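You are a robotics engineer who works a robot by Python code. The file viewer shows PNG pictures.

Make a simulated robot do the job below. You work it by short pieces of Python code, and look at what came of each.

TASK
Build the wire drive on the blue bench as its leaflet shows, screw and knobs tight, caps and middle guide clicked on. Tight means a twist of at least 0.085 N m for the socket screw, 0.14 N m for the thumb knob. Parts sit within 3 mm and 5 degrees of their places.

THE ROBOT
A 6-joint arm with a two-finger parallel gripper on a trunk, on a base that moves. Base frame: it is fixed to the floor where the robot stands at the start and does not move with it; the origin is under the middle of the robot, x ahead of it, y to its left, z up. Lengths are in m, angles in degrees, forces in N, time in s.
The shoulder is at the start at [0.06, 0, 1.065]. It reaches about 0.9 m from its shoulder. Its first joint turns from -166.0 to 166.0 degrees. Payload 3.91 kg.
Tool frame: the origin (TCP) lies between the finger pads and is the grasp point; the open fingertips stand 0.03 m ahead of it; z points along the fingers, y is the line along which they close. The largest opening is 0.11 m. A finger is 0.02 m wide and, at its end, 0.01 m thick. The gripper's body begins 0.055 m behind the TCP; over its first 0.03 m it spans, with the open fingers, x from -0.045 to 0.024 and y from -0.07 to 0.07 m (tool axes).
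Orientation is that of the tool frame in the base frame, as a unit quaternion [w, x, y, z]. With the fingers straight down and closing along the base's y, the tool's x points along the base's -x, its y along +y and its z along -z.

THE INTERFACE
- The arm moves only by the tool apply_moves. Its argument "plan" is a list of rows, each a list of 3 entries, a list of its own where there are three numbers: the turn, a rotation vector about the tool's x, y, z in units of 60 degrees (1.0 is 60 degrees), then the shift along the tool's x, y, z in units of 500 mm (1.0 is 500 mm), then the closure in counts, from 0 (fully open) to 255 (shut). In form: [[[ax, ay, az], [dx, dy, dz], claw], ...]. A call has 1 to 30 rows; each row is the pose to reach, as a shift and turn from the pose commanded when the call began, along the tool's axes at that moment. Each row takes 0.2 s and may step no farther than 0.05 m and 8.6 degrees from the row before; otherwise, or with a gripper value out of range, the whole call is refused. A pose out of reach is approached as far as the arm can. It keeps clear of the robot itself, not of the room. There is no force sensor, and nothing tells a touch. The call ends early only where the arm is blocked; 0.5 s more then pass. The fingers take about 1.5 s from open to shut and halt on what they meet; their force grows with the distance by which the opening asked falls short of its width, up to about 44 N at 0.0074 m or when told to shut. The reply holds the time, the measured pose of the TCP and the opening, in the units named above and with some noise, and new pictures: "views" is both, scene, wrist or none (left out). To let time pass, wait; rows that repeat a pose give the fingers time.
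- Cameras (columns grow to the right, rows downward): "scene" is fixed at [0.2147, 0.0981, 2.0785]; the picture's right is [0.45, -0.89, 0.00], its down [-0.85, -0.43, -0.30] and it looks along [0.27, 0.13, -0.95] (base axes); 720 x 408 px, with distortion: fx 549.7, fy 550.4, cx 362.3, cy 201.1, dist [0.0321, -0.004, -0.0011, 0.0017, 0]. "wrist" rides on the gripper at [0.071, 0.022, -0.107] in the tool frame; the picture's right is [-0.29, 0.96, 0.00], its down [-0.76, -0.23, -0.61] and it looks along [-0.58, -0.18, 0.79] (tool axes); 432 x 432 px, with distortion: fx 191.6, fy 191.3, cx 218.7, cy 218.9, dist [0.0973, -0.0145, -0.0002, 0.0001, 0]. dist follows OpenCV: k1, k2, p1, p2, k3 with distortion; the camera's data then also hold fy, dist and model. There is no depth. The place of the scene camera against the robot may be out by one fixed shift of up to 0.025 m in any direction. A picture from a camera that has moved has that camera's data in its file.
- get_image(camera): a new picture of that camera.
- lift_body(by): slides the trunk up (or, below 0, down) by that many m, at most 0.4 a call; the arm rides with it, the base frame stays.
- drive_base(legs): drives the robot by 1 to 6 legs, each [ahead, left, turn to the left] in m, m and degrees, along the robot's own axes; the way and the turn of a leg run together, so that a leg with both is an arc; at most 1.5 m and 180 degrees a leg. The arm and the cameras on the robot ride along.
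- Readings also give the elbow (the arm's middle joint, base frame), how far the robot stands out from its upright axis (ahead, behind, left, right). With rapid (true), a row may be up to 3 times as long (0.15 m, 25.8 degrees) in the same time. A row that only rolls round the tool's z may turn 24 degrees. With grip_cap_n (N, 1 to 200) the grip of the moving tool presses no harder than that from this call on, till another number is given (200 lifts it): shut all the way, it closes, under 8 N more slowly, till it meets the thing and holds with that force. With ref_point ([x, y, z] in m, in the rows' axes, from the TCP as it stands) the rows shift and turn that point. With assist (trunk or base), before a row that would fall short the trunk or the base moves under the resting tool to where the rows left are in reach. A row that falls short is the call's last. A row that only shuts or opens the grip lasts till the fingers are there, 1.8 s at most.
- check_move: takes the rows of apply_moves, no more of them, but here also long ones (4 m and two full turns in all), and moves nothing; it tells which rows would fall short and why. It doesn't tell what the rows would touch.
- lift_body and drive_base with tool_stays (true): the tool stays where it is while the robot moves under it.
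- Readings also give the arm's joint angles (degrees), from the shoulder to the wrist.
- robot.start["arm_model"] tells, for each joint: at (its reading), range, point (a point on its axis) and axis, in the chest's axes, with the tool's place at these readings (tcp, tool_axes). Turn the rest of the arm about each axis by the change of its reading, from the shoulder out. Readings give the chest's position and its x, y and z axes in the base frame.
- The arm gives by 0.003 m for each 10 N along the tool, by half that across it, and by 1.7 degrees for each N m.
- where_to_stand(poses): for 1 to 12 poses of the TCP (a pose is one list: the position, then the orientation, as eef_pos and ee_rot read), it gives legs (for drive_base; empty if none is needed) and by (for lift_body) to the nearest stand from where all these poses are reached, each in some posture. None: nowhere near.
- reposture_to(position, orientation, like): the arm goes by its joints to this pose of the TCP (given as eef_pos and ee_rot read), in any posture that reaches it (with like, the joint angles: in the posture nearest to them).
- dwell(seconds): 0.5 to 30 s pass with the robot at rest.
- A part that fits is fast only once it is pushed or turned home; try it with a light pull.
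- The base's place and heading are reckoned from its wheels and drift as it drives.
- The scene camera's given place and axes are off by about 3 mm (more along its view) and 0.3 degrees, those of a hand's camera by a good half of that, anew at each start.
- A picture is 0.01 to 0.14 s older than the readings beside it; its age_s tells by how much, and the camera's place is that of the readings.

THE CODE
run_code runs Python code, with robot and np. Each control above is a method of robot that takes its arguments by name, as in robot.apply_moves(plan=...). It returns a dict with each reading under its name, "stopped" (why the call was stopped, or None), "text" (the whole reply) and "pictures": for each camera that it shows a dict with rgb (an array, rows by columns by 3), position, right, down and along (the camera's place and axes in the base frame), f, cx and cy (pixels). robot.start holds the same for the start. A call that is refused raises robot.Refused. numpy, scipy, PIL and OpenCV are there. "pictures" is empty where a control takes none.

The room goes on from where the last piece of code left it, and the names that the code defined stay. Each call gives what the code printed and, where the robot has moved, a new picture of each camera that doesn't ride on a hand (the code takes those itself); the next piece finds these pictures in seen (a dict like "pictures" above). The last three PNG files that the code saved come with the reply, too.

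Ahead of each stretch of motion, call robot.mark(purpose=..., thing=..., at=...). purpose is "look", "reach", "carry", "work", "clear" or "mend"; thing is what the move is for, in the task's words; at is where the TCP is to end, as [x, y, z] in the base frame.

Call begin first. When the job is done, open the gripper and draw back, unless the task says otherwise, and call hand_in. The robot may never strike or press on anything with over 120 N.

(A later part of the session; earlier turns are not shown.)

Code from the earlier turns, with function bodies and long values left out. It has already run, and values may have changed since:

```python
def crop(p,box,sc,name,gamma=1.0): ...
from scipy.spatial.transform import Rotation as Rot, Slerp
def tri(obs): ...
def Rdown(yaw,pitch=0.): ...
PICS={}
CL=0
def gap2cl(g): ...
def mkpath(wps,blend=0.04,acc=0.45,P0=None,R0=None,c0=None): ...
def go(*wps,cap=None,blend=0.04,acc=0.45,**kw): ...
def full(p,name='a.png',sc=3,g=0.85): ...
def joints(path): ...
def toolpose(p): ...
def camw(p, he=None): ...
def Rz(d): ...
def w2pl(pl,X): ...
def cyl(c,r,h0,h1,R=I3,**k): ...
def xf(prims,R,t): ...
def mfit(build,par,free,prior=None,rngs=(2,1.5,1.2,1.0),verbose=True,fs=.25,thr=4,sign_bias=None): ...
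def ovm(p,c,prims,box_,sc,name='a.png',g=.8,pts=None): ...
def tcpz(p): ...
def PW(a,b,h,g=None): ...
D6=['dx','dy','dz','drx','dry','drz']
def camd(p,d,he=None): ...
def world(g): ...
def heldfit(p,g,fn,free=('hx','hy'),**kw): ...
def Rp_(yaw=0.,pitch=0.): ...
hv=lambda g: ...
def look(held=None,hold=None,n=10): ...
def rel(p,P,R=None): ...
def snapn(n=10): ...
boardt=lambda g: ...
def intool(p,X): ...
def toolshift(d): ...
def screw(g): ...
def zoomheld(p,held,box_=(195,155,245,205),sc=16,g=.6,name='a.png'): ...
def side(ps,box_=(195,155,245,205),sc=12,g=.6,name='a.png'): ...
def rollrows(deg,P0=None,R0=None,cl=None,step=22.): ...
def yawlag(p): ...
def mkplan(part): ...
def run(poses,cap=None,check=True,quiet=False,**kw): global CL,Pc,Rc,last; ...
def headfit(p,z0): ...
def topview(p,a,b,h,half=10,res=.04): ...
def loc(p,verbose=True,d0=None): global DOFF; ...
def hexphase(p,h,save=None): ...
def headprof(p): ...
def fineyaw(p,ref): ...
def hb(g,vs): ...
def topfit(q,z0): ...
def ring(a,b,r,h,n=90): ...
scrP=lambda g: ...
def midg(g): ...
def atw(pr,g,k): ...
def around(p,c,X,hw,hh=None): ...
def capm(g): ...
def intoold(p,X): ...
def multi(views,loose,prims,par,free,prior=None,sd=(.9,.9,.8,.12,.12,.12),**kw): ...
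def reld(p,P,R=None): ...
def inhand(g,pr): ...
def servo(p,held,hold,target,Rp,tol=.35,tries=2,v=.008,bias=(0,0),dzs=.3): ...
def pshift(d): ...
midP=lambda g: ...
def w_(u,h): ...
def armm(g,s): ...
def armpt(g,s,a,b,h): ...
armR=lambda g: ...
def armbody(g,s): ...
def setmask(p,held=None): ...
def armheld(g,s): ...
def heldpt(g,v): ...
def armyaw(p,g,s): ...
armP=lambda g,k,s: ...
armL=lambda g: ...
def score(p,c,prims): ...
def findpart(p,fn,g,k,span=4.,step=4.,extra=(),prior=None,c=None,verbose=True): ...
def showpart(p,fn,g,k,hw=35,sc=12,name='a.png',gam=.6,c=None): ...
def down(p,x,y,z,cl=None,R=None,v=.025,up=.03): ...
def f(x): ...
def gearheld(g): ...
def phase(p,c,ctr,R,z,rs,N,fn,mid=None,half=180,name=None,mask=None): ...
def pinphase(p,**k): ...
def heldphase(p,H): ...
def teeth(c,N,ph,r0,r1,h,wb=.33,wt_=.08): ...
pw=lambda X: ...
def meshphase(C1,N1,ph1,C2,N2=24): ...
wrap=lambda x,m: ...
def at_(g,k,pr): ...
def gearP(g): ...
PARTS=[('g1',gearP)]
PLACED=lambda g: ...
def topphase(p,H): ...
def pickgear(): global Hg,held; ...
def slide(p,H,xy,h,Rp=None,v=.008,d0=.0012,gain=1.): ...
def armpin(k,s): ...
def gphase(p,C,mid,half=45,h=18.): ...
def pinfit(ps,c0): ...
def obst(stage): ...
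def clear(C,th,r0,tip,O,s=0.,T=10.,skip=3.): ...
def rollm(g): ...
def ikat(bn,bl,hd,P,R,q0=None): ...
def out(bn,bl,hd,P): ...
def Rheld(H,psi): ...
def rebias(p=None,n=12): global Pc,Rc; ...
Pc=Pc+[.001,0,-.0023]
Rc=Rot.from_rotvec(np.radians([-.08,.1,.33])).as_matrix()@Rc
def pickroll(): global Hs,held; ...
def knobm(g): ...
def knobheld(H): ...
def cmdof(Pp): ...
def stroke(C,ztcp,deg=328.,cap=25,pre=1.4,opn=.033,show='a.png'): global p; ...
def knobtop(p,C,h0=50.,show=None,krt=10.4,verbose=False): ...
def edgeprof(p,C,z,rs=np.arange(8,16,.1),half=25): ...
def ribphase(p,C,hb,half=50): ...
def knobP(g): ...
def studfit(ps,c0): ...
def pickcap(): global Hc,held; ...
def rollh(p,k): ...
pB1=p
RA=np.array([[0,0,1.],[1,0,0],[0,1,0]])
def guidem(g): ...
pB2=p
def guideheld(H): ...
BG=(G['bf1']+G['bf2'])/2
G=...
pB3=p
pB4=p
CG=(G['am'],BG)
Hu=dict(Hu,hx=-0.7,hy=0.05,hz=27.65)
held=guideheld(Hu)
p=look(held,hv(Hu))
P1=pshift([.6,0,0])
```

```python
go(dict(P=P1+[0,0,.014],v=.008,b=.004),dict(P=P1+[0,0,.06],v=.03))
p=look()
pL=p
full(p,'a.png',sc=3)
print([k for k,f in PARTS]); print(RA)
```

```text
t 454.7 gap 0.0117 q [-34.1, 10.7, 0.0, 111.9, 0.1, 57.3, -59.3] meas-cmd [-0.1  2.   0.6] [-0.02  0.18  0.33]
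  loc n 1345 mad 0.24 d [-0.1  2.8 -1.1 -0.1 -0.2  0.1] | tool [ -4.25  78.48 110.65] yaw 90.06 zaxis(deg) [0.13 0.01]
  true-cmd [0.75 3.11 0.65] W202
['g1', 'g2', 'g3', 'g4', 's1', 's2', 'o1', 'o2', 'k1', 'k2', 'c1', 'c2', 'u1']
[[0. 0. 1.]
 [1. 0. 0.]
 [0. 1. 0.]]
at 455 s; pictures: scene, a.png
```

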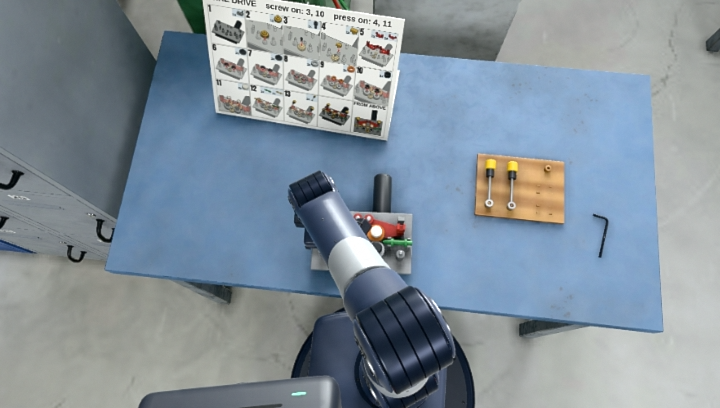

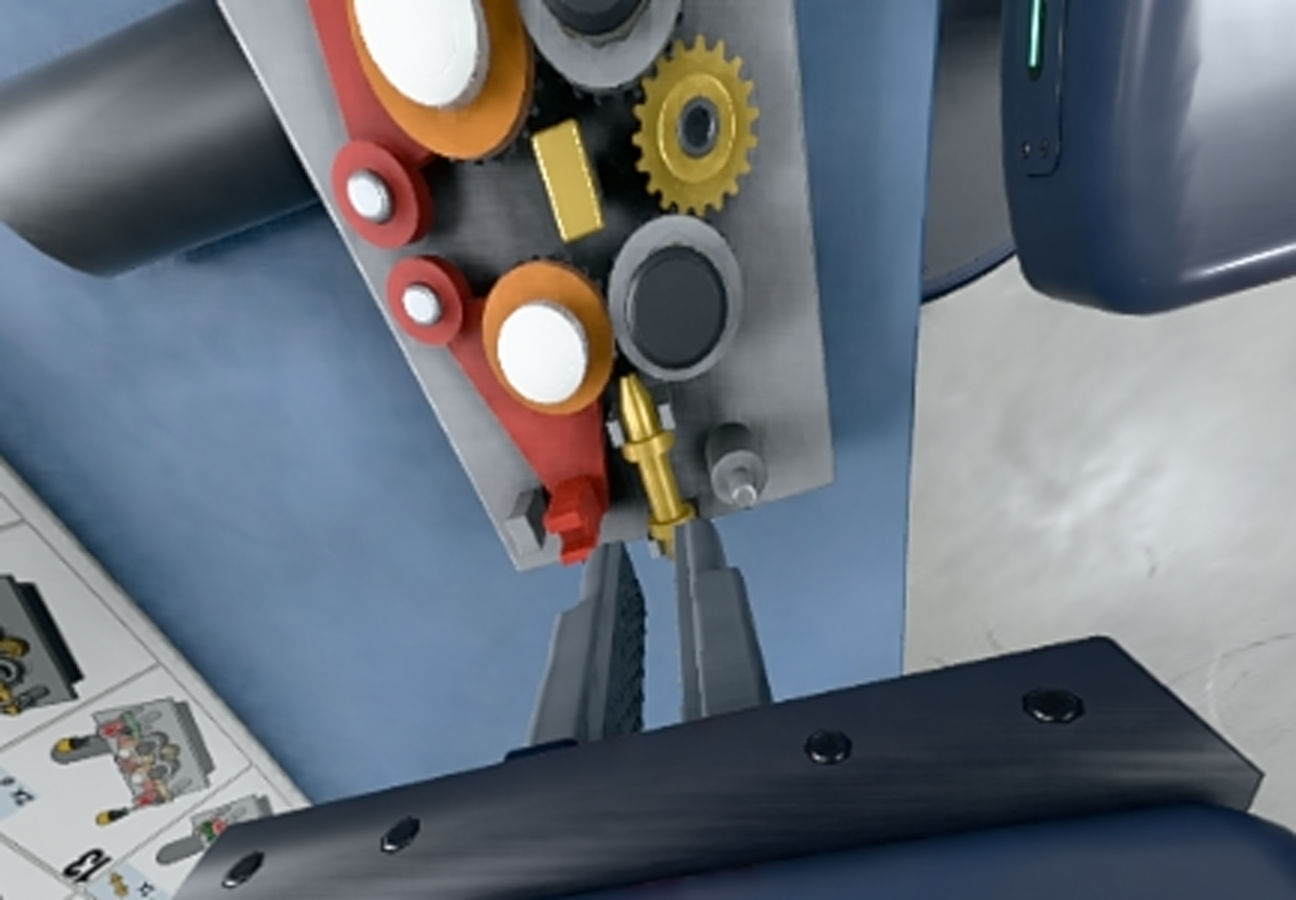

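```python
print({k:round(float(v),2) for k,v in G.items()})
f1=dict(PARTS)['u1']
G.update(u2a=G['am'],u2b=BG,u2h=23.8,u2ya=-90.)
PARTS.append(('u2',f1))
g=mfit(lambda g:[(p,camw(p),world(g))],G,['u2a','u2b','u2h','u2ya','La','Lb','Lya'],prior=dict(La=.3,Lb=.3))
ovm(p,camw(p),world(g),(150,100,280,210),8,'a.png')
full(pB1,'b.png',sc=3);full(pB2,'c.png',sc=3)
```

```text
{'D': 133.53, 'W': 214.31, 'T': 7.82, 'a0': -37.7, 'r0c': 8.48, 'h0c': 8.31, 'r0': 4.91, 'h0': 21.07, 'r0h': 2.69, 'a1': -23.53, 'b1': 30.06, 'r1c': 9.58, 'h1c': 7.53, 'r1': 4.82, 'h1': 30.99, 'r1s': 2.52, 'h1s': 38.98, 'am': -5.08, 'mx': 5.3, 'my': 5.42, 'hm': 14.1, 'rm': 2.55, 'hmp': 20.05, 'ap': 46.94, 'bp': 12.07, 'rp': 4.74, 'hp': 20.04, 'at': -31.12, 'bt': 82.26, 'rt': 8.89, 'ht': 30.95, 'rtp': 3.78, 'htp': 46.5, 'bf1': 57.93, 'bf2': 99.98, 'fw': 3.56, 'fi': 5.65, 'fo': 9.76, 'hf': 28.14, 'hs': 18.87, 'ar': 46.98, 'rx': 3.76, 'ry': 6.85, 'hr': 26.98, 'ch': 0.8, 'x': 462.04, 'y': 236.37, 'z': 905.88, 'yaw': 24.15, 'pr': 14.2, 'ph1': 10.0, 'ph2': 19.6, 'phr': 9.0, 'pri': 3.2, 'pa': -37.72, 'pb': 0.2, 'pz': 8.0, 'sz': 26.2, 'sa': -37.74, 'sb': 0.1, 'mh1': 5.3, 'mh2': 15.1, 'mw': 5.45, 'ml': 9.6, 'mr': 5.6, 'ma': -5.08, 'mb': 0.0, 'mz': 14.1, 'mya': 0.0, 'Apa': -34.02, 'Apb': 17.55, 'Afa': -21.51, 'Afb': 70.01, 'Abr': 10.54, 'Abh': 14.44, 'Abi': 5.29, 'Apr': 4.83, 'At': 7.25, 'Aph': 30.17, 'Asr': 2.47, 'Ash': 38.4, 'Afx': 5.9, 'Afo': 8.28, 'Afi': 3.93, 'Afs': 36.0, 'Afh': 41.93, 'Ra': 46.87, 'Rb': -11.73, 'Rh': -0.62, 'Rya': -0.01, 'La': 46.99, 'Lb': 11.59, 'Lh': -0.42, 'Lya': -1.11, 'gr': 17.0, 'gh1': 10.4, 'gh2': 22.4, 'ghr': 9.22, 'gri': 5.32, 'g1a': -23.53, 'g1b': -30.06, 'g1h': 7.7, 'g2a': -23.34, 'g2b': 30.22, 'g2h': 7.7, 'g3a': 13.6, 'g3b': 29.7, 'g3h': 7.4, 'g4a': 13.2, 'g4b': -29.0, 'g4h': 7.4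, 'sr': 18.4, 'sh': 12.0, 'sri': 9.5, 's1a': -23.51, 's1b': -30.0, 's1h': 17.8, 's2a': -23.63, 's2b': 30.67, 's2h': 18.0, 'o1a': 13.07, 'o1b': 29.17, 'o1h': 18.12, 'o2a': 12.54, 'o2b': -28.65, 'o2h': 18.0, 'k1a': -23.53, 'k1b': -30.06, 'k1h': 31.0, 'kr': 12.8, 'krt': 10.4, 'kh': 17.0, 'kc': 2.5, 'k2a': -23.53, 'k2b': 30.06, 'k2h': 31.0, 'cr': 11.45, 'chh': 11.0, 'c1a': 13.76, 'c1b': 30.18, 'c1h': 31.0, 'c2a': 13.26, 'c2b': -29.46, 'c2h': 31.0, 'ur': 4.93, 'uc': 8.37, 'ui': 11.82, 'uo': 16.85, 'ul0': 28.1, 'ul1': 27.0, 'ul2': 34.76, 'ut': 2.0, 'u1a': -5.6, 'u1b': -79.05, 'u1h': 23.8, 'u1ya': 90.09}
n 962 mad 0.317 u2a=-3.19(0.22) u2b=80.32(0.61) u2h=17.02(1.79) u2ya=-88.58(0.57) La=47.48(0.10) Lb=10.74(0.10) Lya=-0.53(0.17)
at 455 s; pictures: a.png, b.png, c.png
```

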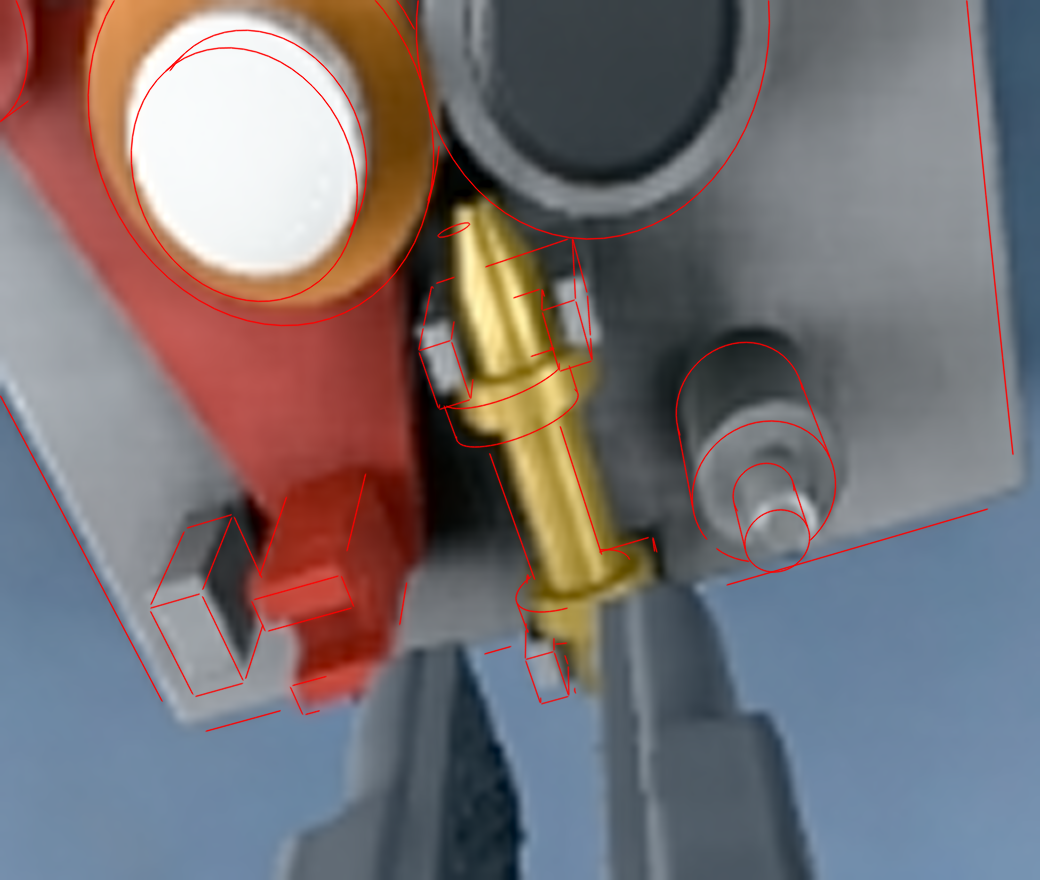

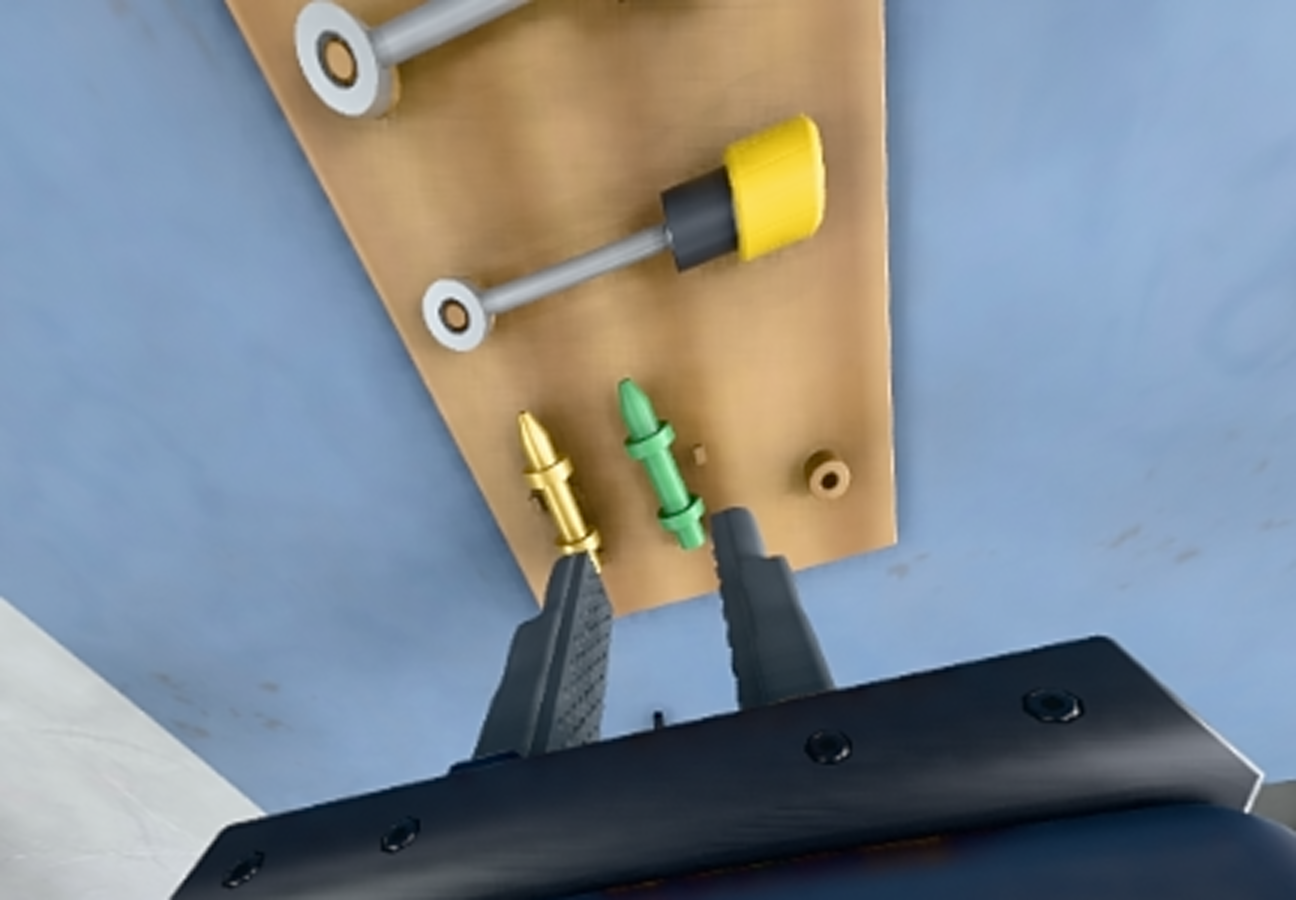

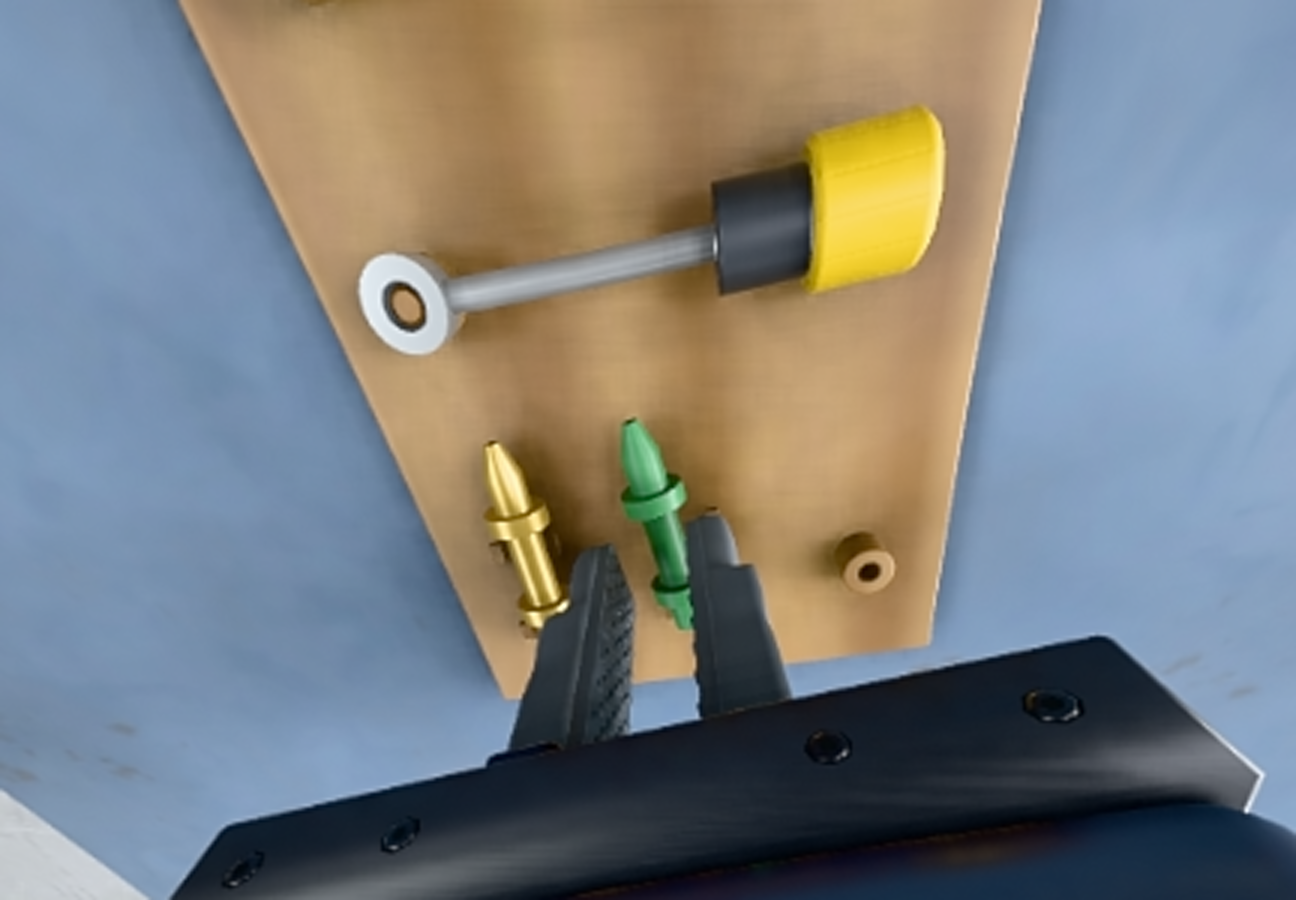

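```python
c=camd(p,p['d'])
g=mfit(lambda g:[(p,c,world(g))],G,['u2a','u2b','u2h','u2ya','La','Lb','Lya'],prior=dict(La=.3,Lb=.3,u2h=1))
ovm(p,c,world(g),(150,100,280,210),8,'a.png')
```

```text
n 1450 mad 0.167 u2a=-5.15(0.10) u2b=78.93(0.25) u2h=23.10(0.72) u2ya=-89.44(0.27) La=47.33(0.07) Lb=11.84(0.05) Lya=-1.42(0.15)
at 455 s; pictures: a.png
```

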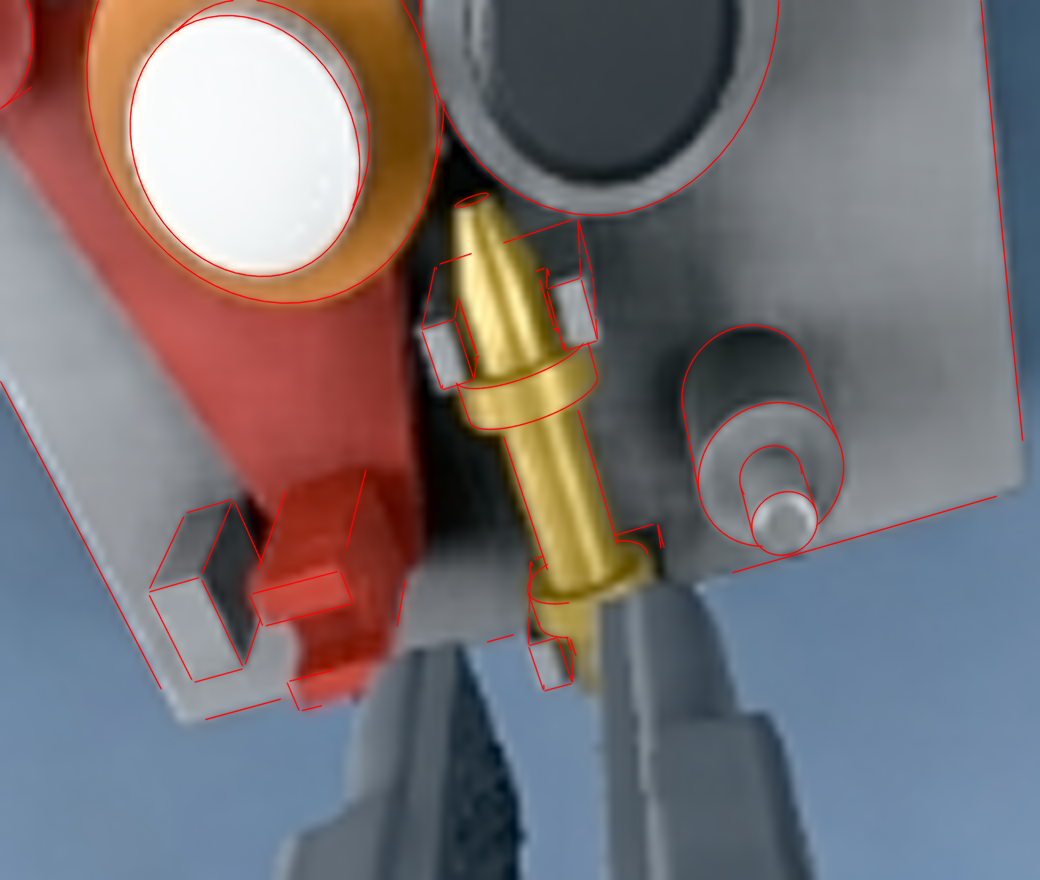

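```python
G.update({k:g[k] for k in ['u2a','u2b','u2ya','La','Lb','Lya']})
full(pB3,'a.png',sc=3);full(pB4,'b.png',sc=3)
for q in (pB1,pB2,pB3,pB4): print(toolpose(q)[0], camw(q)['position'])
```

```text
[ 0.7538 -0.0683  0.976 ] [0.7486 0.0059 1.0837]
[ 0.7545 -0.0698  0.9208] [0.7407 0.0027 1.0289]
[ 0.72   -0.0836  0.9192] [ 0.715  -0.0093  1.0268]
[ 0.7192 -0.0832  0.9043] [ 0.7144 -0.009   1.012 ]
at 455 s; pictures: a.png, b.png
```

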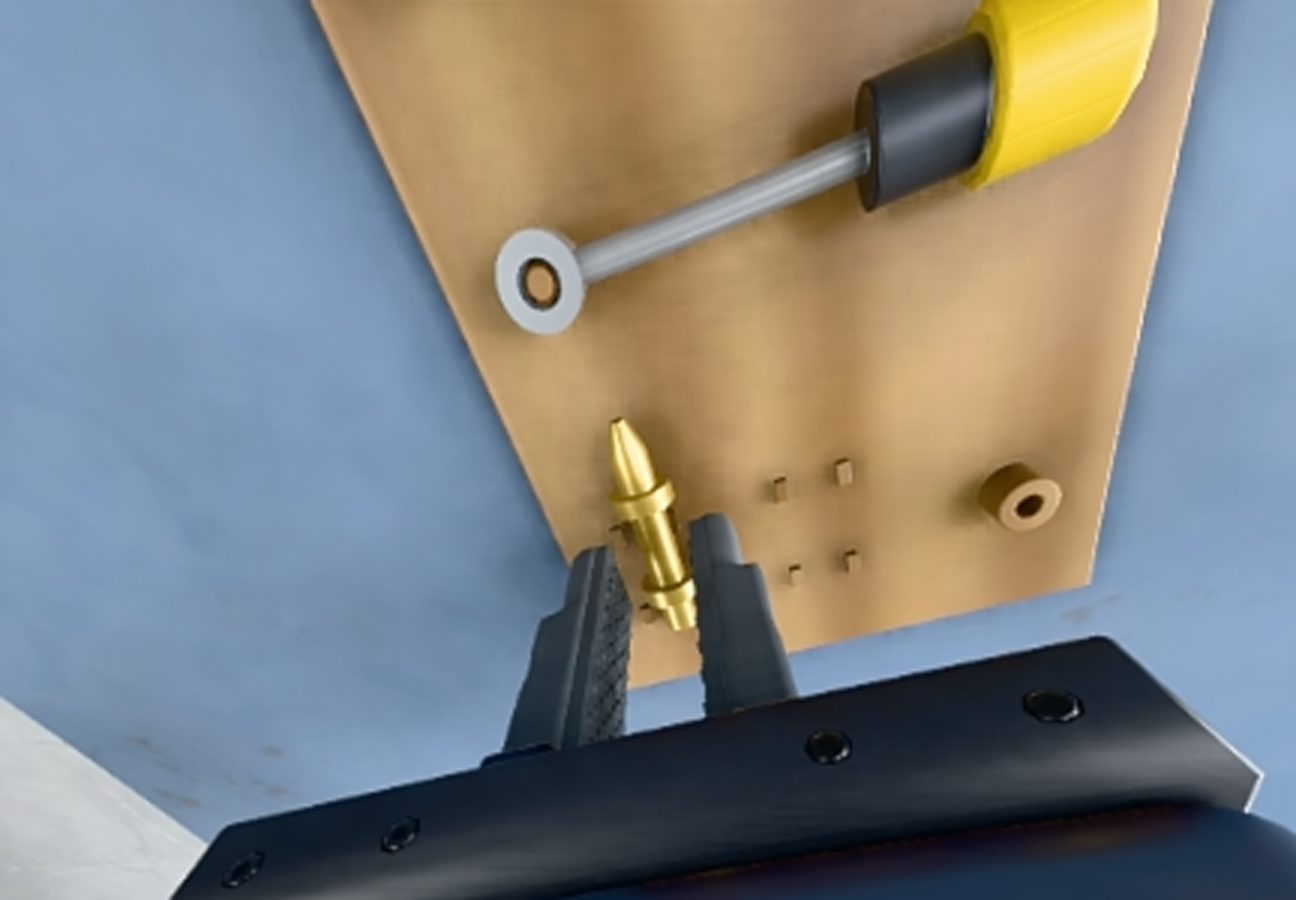

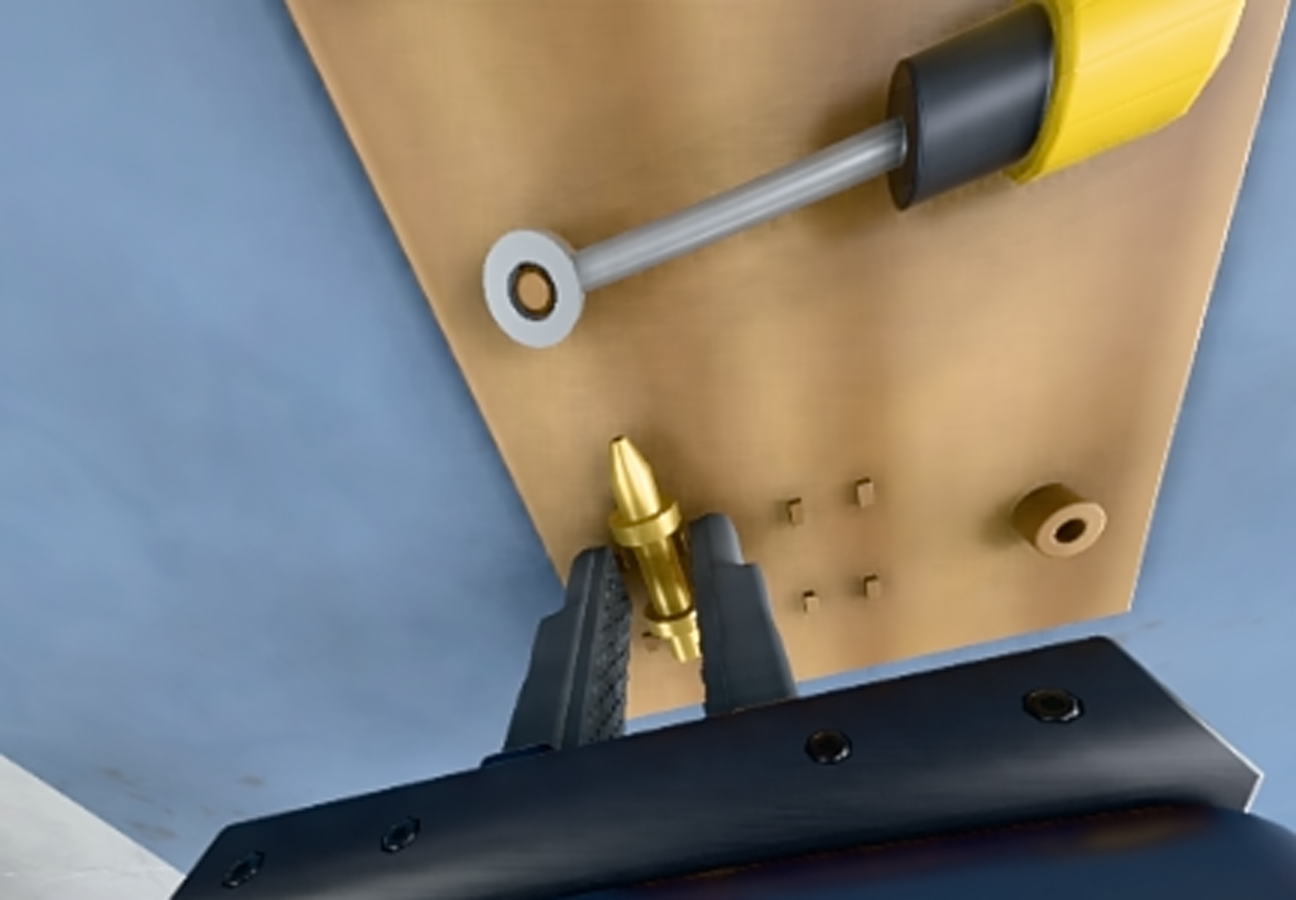

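```python
PB=[pB1,pB2,pB3,pB4]
def T3(pts): 
    X,r=tri([(camw(q),np.array(uv)/3-1/3) for q,uv in zip(PB,pts)]);print((X*1000).round(1),np.round(r,1).tolist());return X*1000
E=T3([(455,315),(405,304),(540,283),(533,289)])
S=T3([(670,232),(716,240),(866,147),(901,137)])
print(np.linalg.norm((S-E)[:2]),np.degrees(np.arctan2(*(S-E)[1::-1])))
def tenm(g):
    return [cyl((0,0),g['er'],-g['eh0'],g['eh'],n=40,ns=4),cyl((0,0),g['ei'],-g['eh0'],g['eh'],hole=True,n=24),
            cyl((0,0),g['rr'],g['er']-.5,g['s0'],R=RA,use='s',ns=40),
            cyl((0,0),g['slr'],g['s0'],g['s1'],R=RA,n=48,ns=12),
            cyl((0,0),g['knr'],g['s1']+g['kch'],g['k1'],R=RA,use='s',ns=14),
            cyl((0,0),g['knr']-1,g['s1'],g['k2'],R=RA,use='tb',n=48,wt=.3)]
def tenw(g,k): return xf(tenm(g),Rz(g[k+'yaw'])@Rot.from_euler('y',g.get(k+'pit',0.),degrees=True).as_matrix(),np.array([g[k+'x'],g[k+'y'],g[k+'z']]))
TN=dict(er=9.5,eh0=4.,eh=4.,ei=4.5,rr=3.,s0=64.,slr=9.,s1=82.,knr=13.,kch=1.,k1=103.,k2=104.,t2x=E[0],t2y=E[1],t2z=E[2]-4,t2yaw=np.degrees(np.arctan2(*(S-E)[1::-1])),t2pit=0.)
ovm(pB2,camw(pB2),tenw(TN,'t2'),(110,25,330,130),6,'a.png')
```

```text
[692.9 -24.4 887.2] [[0.0, -0.9], [-0.2, 0.3], [0.2, -0.6], [-0.1, 1.8]]
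[753.   -1.7 881.9] [[0.0, -0.9], [-0.4, -0.0], [0.9, -0.6], [-0.8, 2.2]]
64.23570823923234 20.70050860480729
at 455 s; pictures: a.png
```

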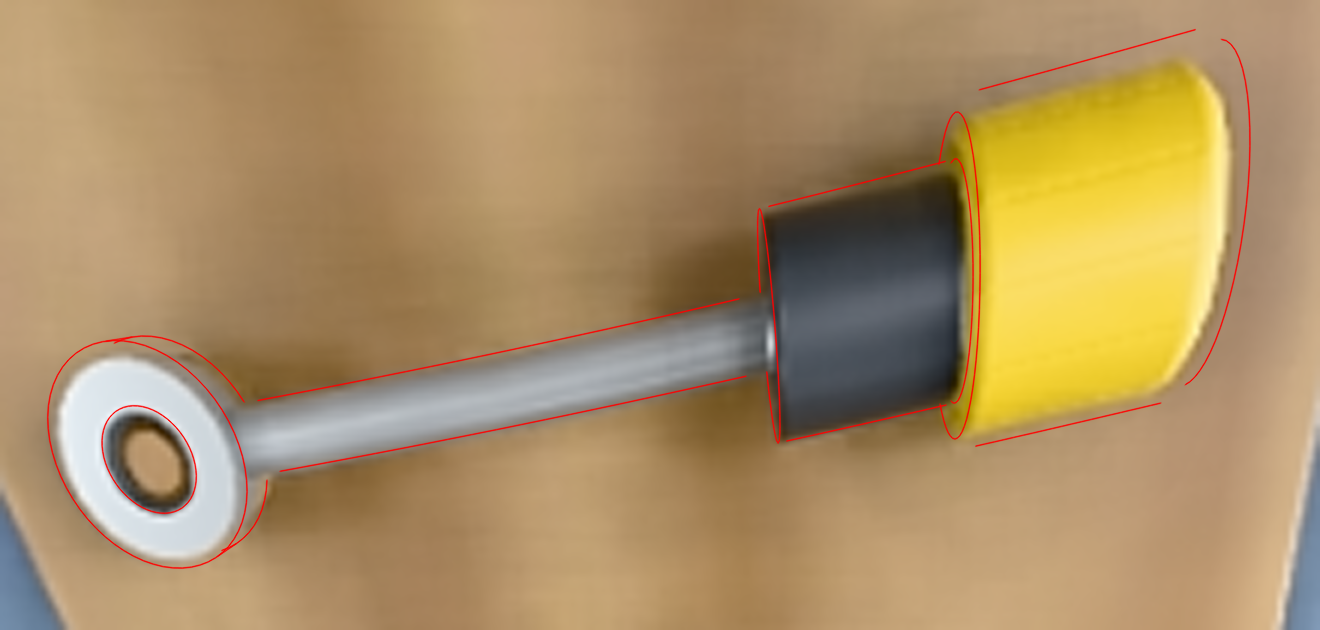

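```python
PB=[PICS[k] for k in ['W186','W187','W188','W189','W195','W196','W197']]
print([ (tcpz(q)) for q in PB])
g=dict(TN,er=8.6,ei=4.2,knr=11.8,k1=100.,k2=101.5,slr=8.7,s1=81.3,t2z=882.5,eh=4.5)
offs=[];pr={}
for i in range(len(PB)):
    for j,(k,s) in enumerate(zip(D6,[.4,.4,.4,.1,.1,.1])): g['%s_%d'%(k,i)]=0.;offs.append('%s_%d'%(k,i));pr[offs[-1]]=s
def nog(q): q=dict(q);q.pop('gm',None);return q
PBn=[nog(q) for q in PB]
def bld(g): return [(q,camd(q,[g['%s_%d'%(k,i)] for k in D6]),tenw(g,'t2')) for i,q in enumerate(PBn)]
fr=['er','eh','ei','rr','s0','slr','s1','knr','k2','t2x','t2y','t2z','t2yaw']
g=mfit(bld,g,fr+offs,prior=pr,rngs=(3,2.5,2),verbose=False,fs=.6)
g=mfit(bld,g,fr+['eh0']+offs,prior=pr,rngs=(1.5,1.2,1.2),verbose=False)
print({k:(round(float(g[k]),2),round(float(mfit.sd[k]),2)) for k in fr+['eh0']})
for i,nm,bx in ((0,'a.png',(120,25,300,130)),(1,'b.png',(110,25,330,130)),(5,'c.png',(150,0,430,130))):
    q,c,pr_=bld(g)[i];ovm(q,c,pr_,bx,int(1300/(bx[2]-bx[0])),nm)
```

```text
[array([753.8, -68.3, 976. ]), array([754.5, -69.8, 920.8]), array([758. , -71.9, 904.3]), array([758. , -72.2, 904.4]), array([720. , -83.6, 919.2]), array([719.2, -83.2, 904.3]), array([719.6, -84. , 903.5])]
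{'er': (8.42, 0.05), 'eh': (4.98, 0.3), 'ei': (4.26, 0.03), 'rr': (2.93, 0.02), 's0': (64.33, 0.37), 'slr': (8.72, 0.05), 's1': (81.72, 0.47), 'knr': (11.69, 0.07), 'k2': (102.96, 0.59), 't2x': (692.78, 0.28), 't2y': (-25.09, 0.2), 't2z': (882.24, 0.83), 't2yaw': (20.67, 0.04), 'eh0': (4.89, 0.36)}
at 455 s; pictures: a.png, b.png, c.png
```

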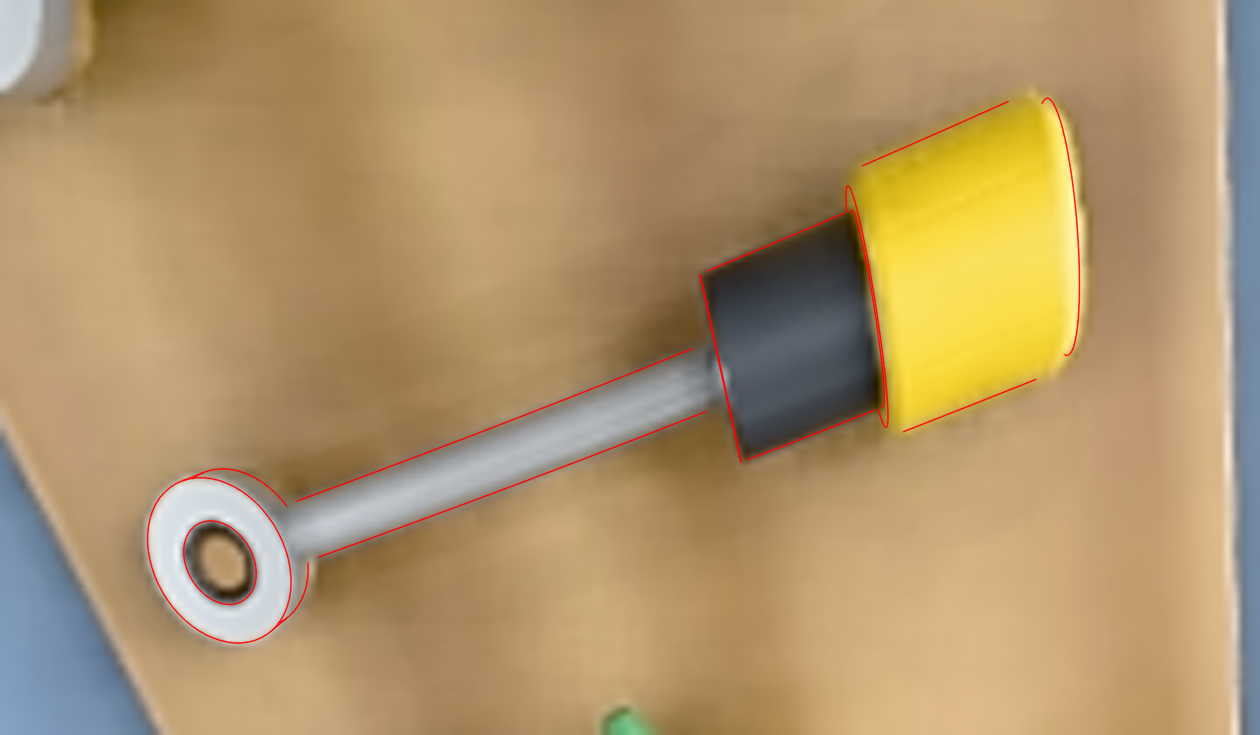

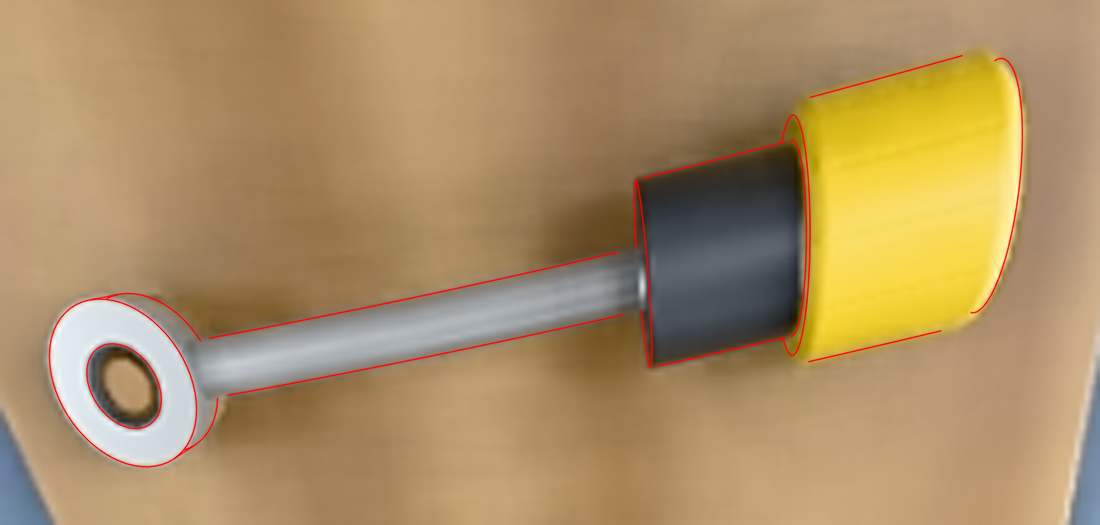

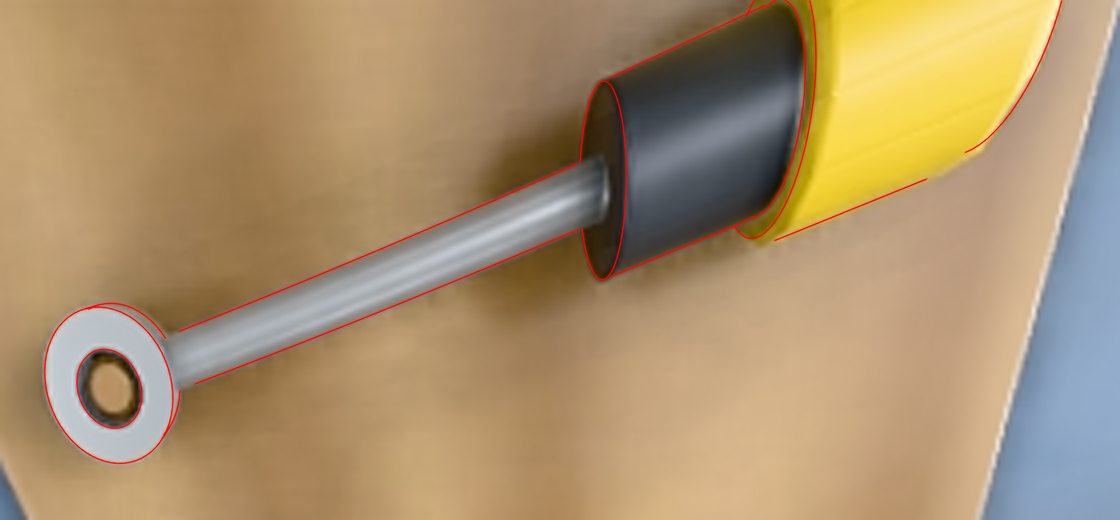

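```python
TN={k:g[k] for k in TN}
g2=mfit(bld,g,fr+['eh0','t2pit']+offs,prior=pr,rngs=(1.5,1.2,1.2),verbose=False);print({k:(round(float(g2[k]),2),round(float(mfit.sd[k]),2)) for k in fr+['eh0','t2pit']})
crop(PICS['W188'],(230,0,380,110),8,'a.png',1.3)
crop(PICS['W197'],(280,0,430,110),8,'b.png',1.3)
import os;print(sorted(os.listdir('.'))[:80])
```

```text
{'er': (8.42, 0.05), 'eh': (4.76, 0.3), 'ei': (4.25, 0.03), 'rr': (2.93, 0.02), 's0': (64.32, 0.37), 'slr': (8.71, 0.05), 's1': (81.69, 0.47), 'knr': (11.69, 0.07), 'k2': (102.94, 0.59), 't2x': (692.78, 0.28), 't2y': (-25.08, 0.2), 't2z': (882.5, 0.85), 't2yaw': (20.67, 0.04), 'eh0': (5.17, 0.38), 't2pit': (0.15, 0.15)}
['.link', '.mark', '.new', '.shown', 'a.png', 'b.png', 'c.png', 'leaf0.png', 'now.json', 'pics', 'printed.txt', 'scene0.png', 'w0.png']
at 455 s; pictures: a.png, b.png
```

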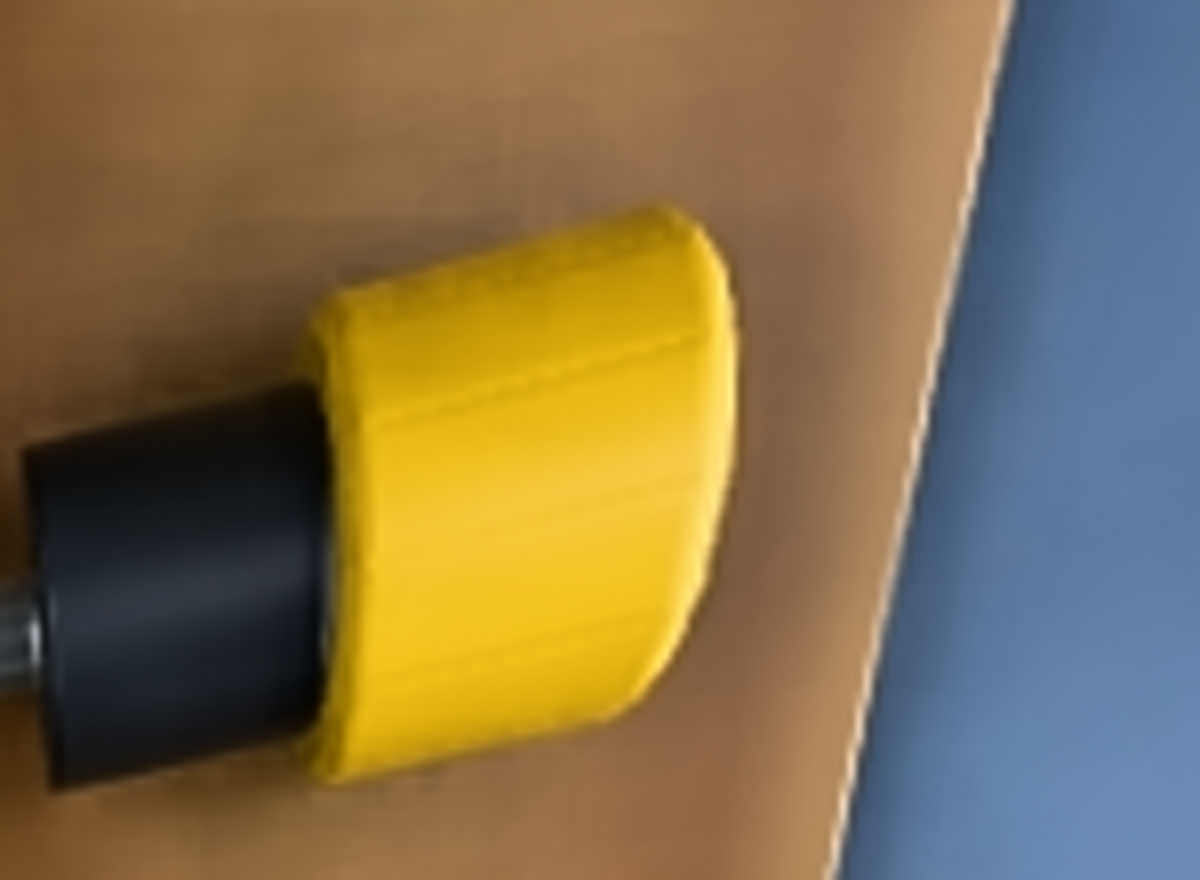

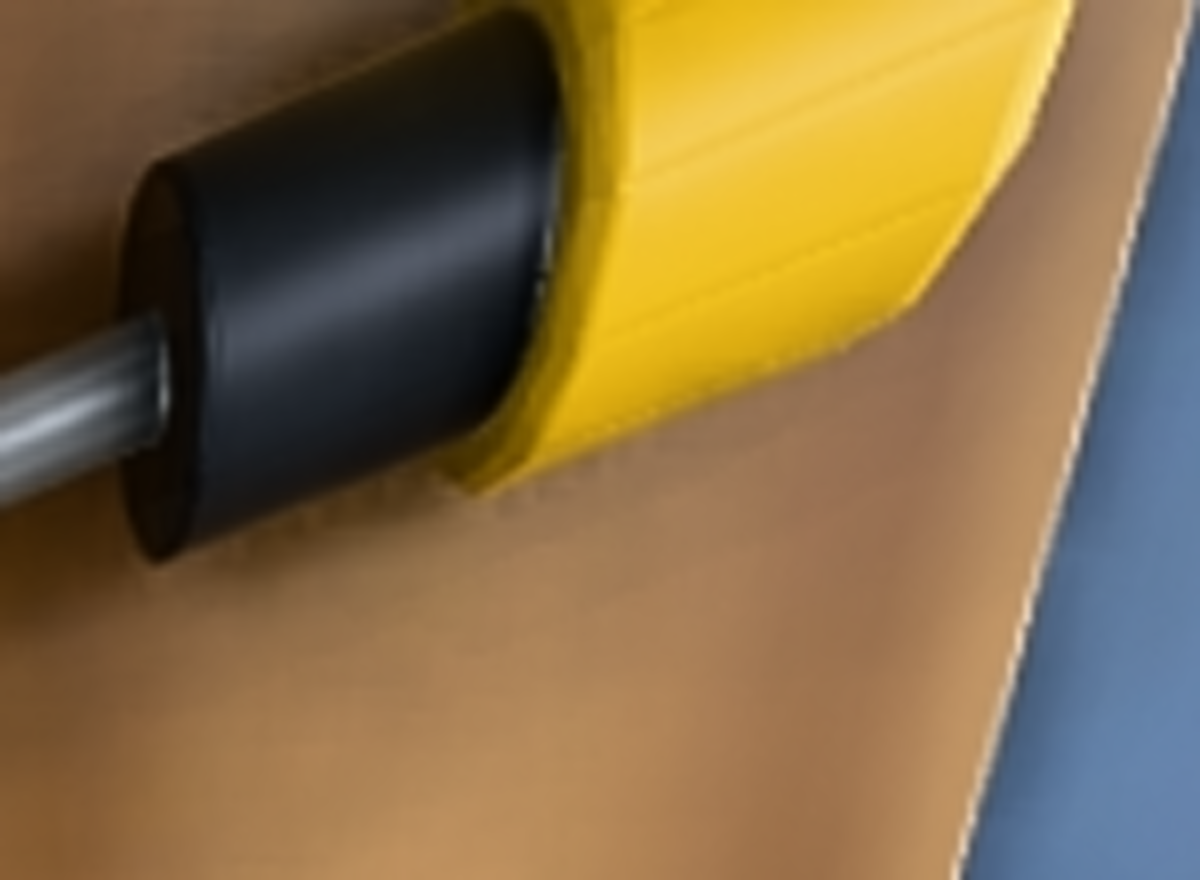

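```python
GX=86.5;GZ=22.
TN.update(t1x=TN['t2x']-17.5,t1y=TN['t2y']+47,t1z=TN['t2z'],t1yaw=20.7,t1pit=0.)
def tgrip(g,k,up=0.):
    u=Rz(g[k+'yaw'])[:,0];return (np.array([g[k+'x'],g[k+'y'],g[k+'z']+GZ+up])+u*GX)/1000
Pt=tgrip(TN,'t1',32);Rt=Rdown(20.7)
P0=Pc.copy();y0=G['yaw']+90
zc=PW(0,0,128)[2]
M=PW(40,-130,122)
wps=[dict(P=P0+(M-P0)*.15+[0,0,.012],R=Rdown(y0-8),b=.03),dict(P=M,R=Rdown(55),cl=gap2cl(.03),b=.08),dict(P=Pt+[-.008,.008,.04],R=Rdown(23),cl=gap2cl(.036),b=.03),dict(P=Pt,R=Rt,v=.025)]
path=mkpath(wps);J=joints(path);print(len(path));print(J[::3].round(1))
for P,R,c in path: print(w2pl([G['x'],G['y'],G['z'],G['yaw']],P).round(0),end=' ')
robot.mark(purpose='reach',thing='tensioner',at=tgrip(TN,'t1').tolist())
run(path)
p=snapn();pT1=p
ovm(p,camw(p),tenw(TN,'t1')+tenw(TN,'t2'),(60,0,360,260),4,'a.png')
```

```text
16
[[-32.7  10.2   0.  112.1   0.   57.5 -58.6   0. ]
 [-18.5   7.2   0.  113.2   0.   59.6 -52.5   0. ]
 [ -2.9   8.7   0.  111.9   0.   59.4 -44.9   0. ]
 [ 11.   18.8   0.  102.6   0.   58.6 -36.6   0. ]
 [ 19.   37.    0.   81.5   0.   61.5 -24.8   0. ]
 [ 20.9  45.    0.   76.8   0.   58.2 -20.8   0. ]]
[ -4.  69. 113.] [  1.  49. 121.] [  7.  22. 124.] [ 12.  -4. 123.] [ 18. -31. 123.] [ 24. -57. 123.] [ 31. -83. 122.] [  41. -107.  120.] [  55. -133.  116.] [  81. -169.  108.] [ 111. -200.   97.] [ 142. -231.   87.] [ 172. -261.   76.] [ 189. -279.   62.] [ 192. -286.   40.] [ 193. -288.   30.] t 458.9 gap 0.0358 q [20.8, 45.0, 0.0, 76.5, 0.1, 58.8, -20.9] meas-cmd [1.1 1.5 0.3] [0.03 0.47 0.17]
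  W203 [757.7  53.6 938. ]
at 459 s; pictures: scene, a.png
```

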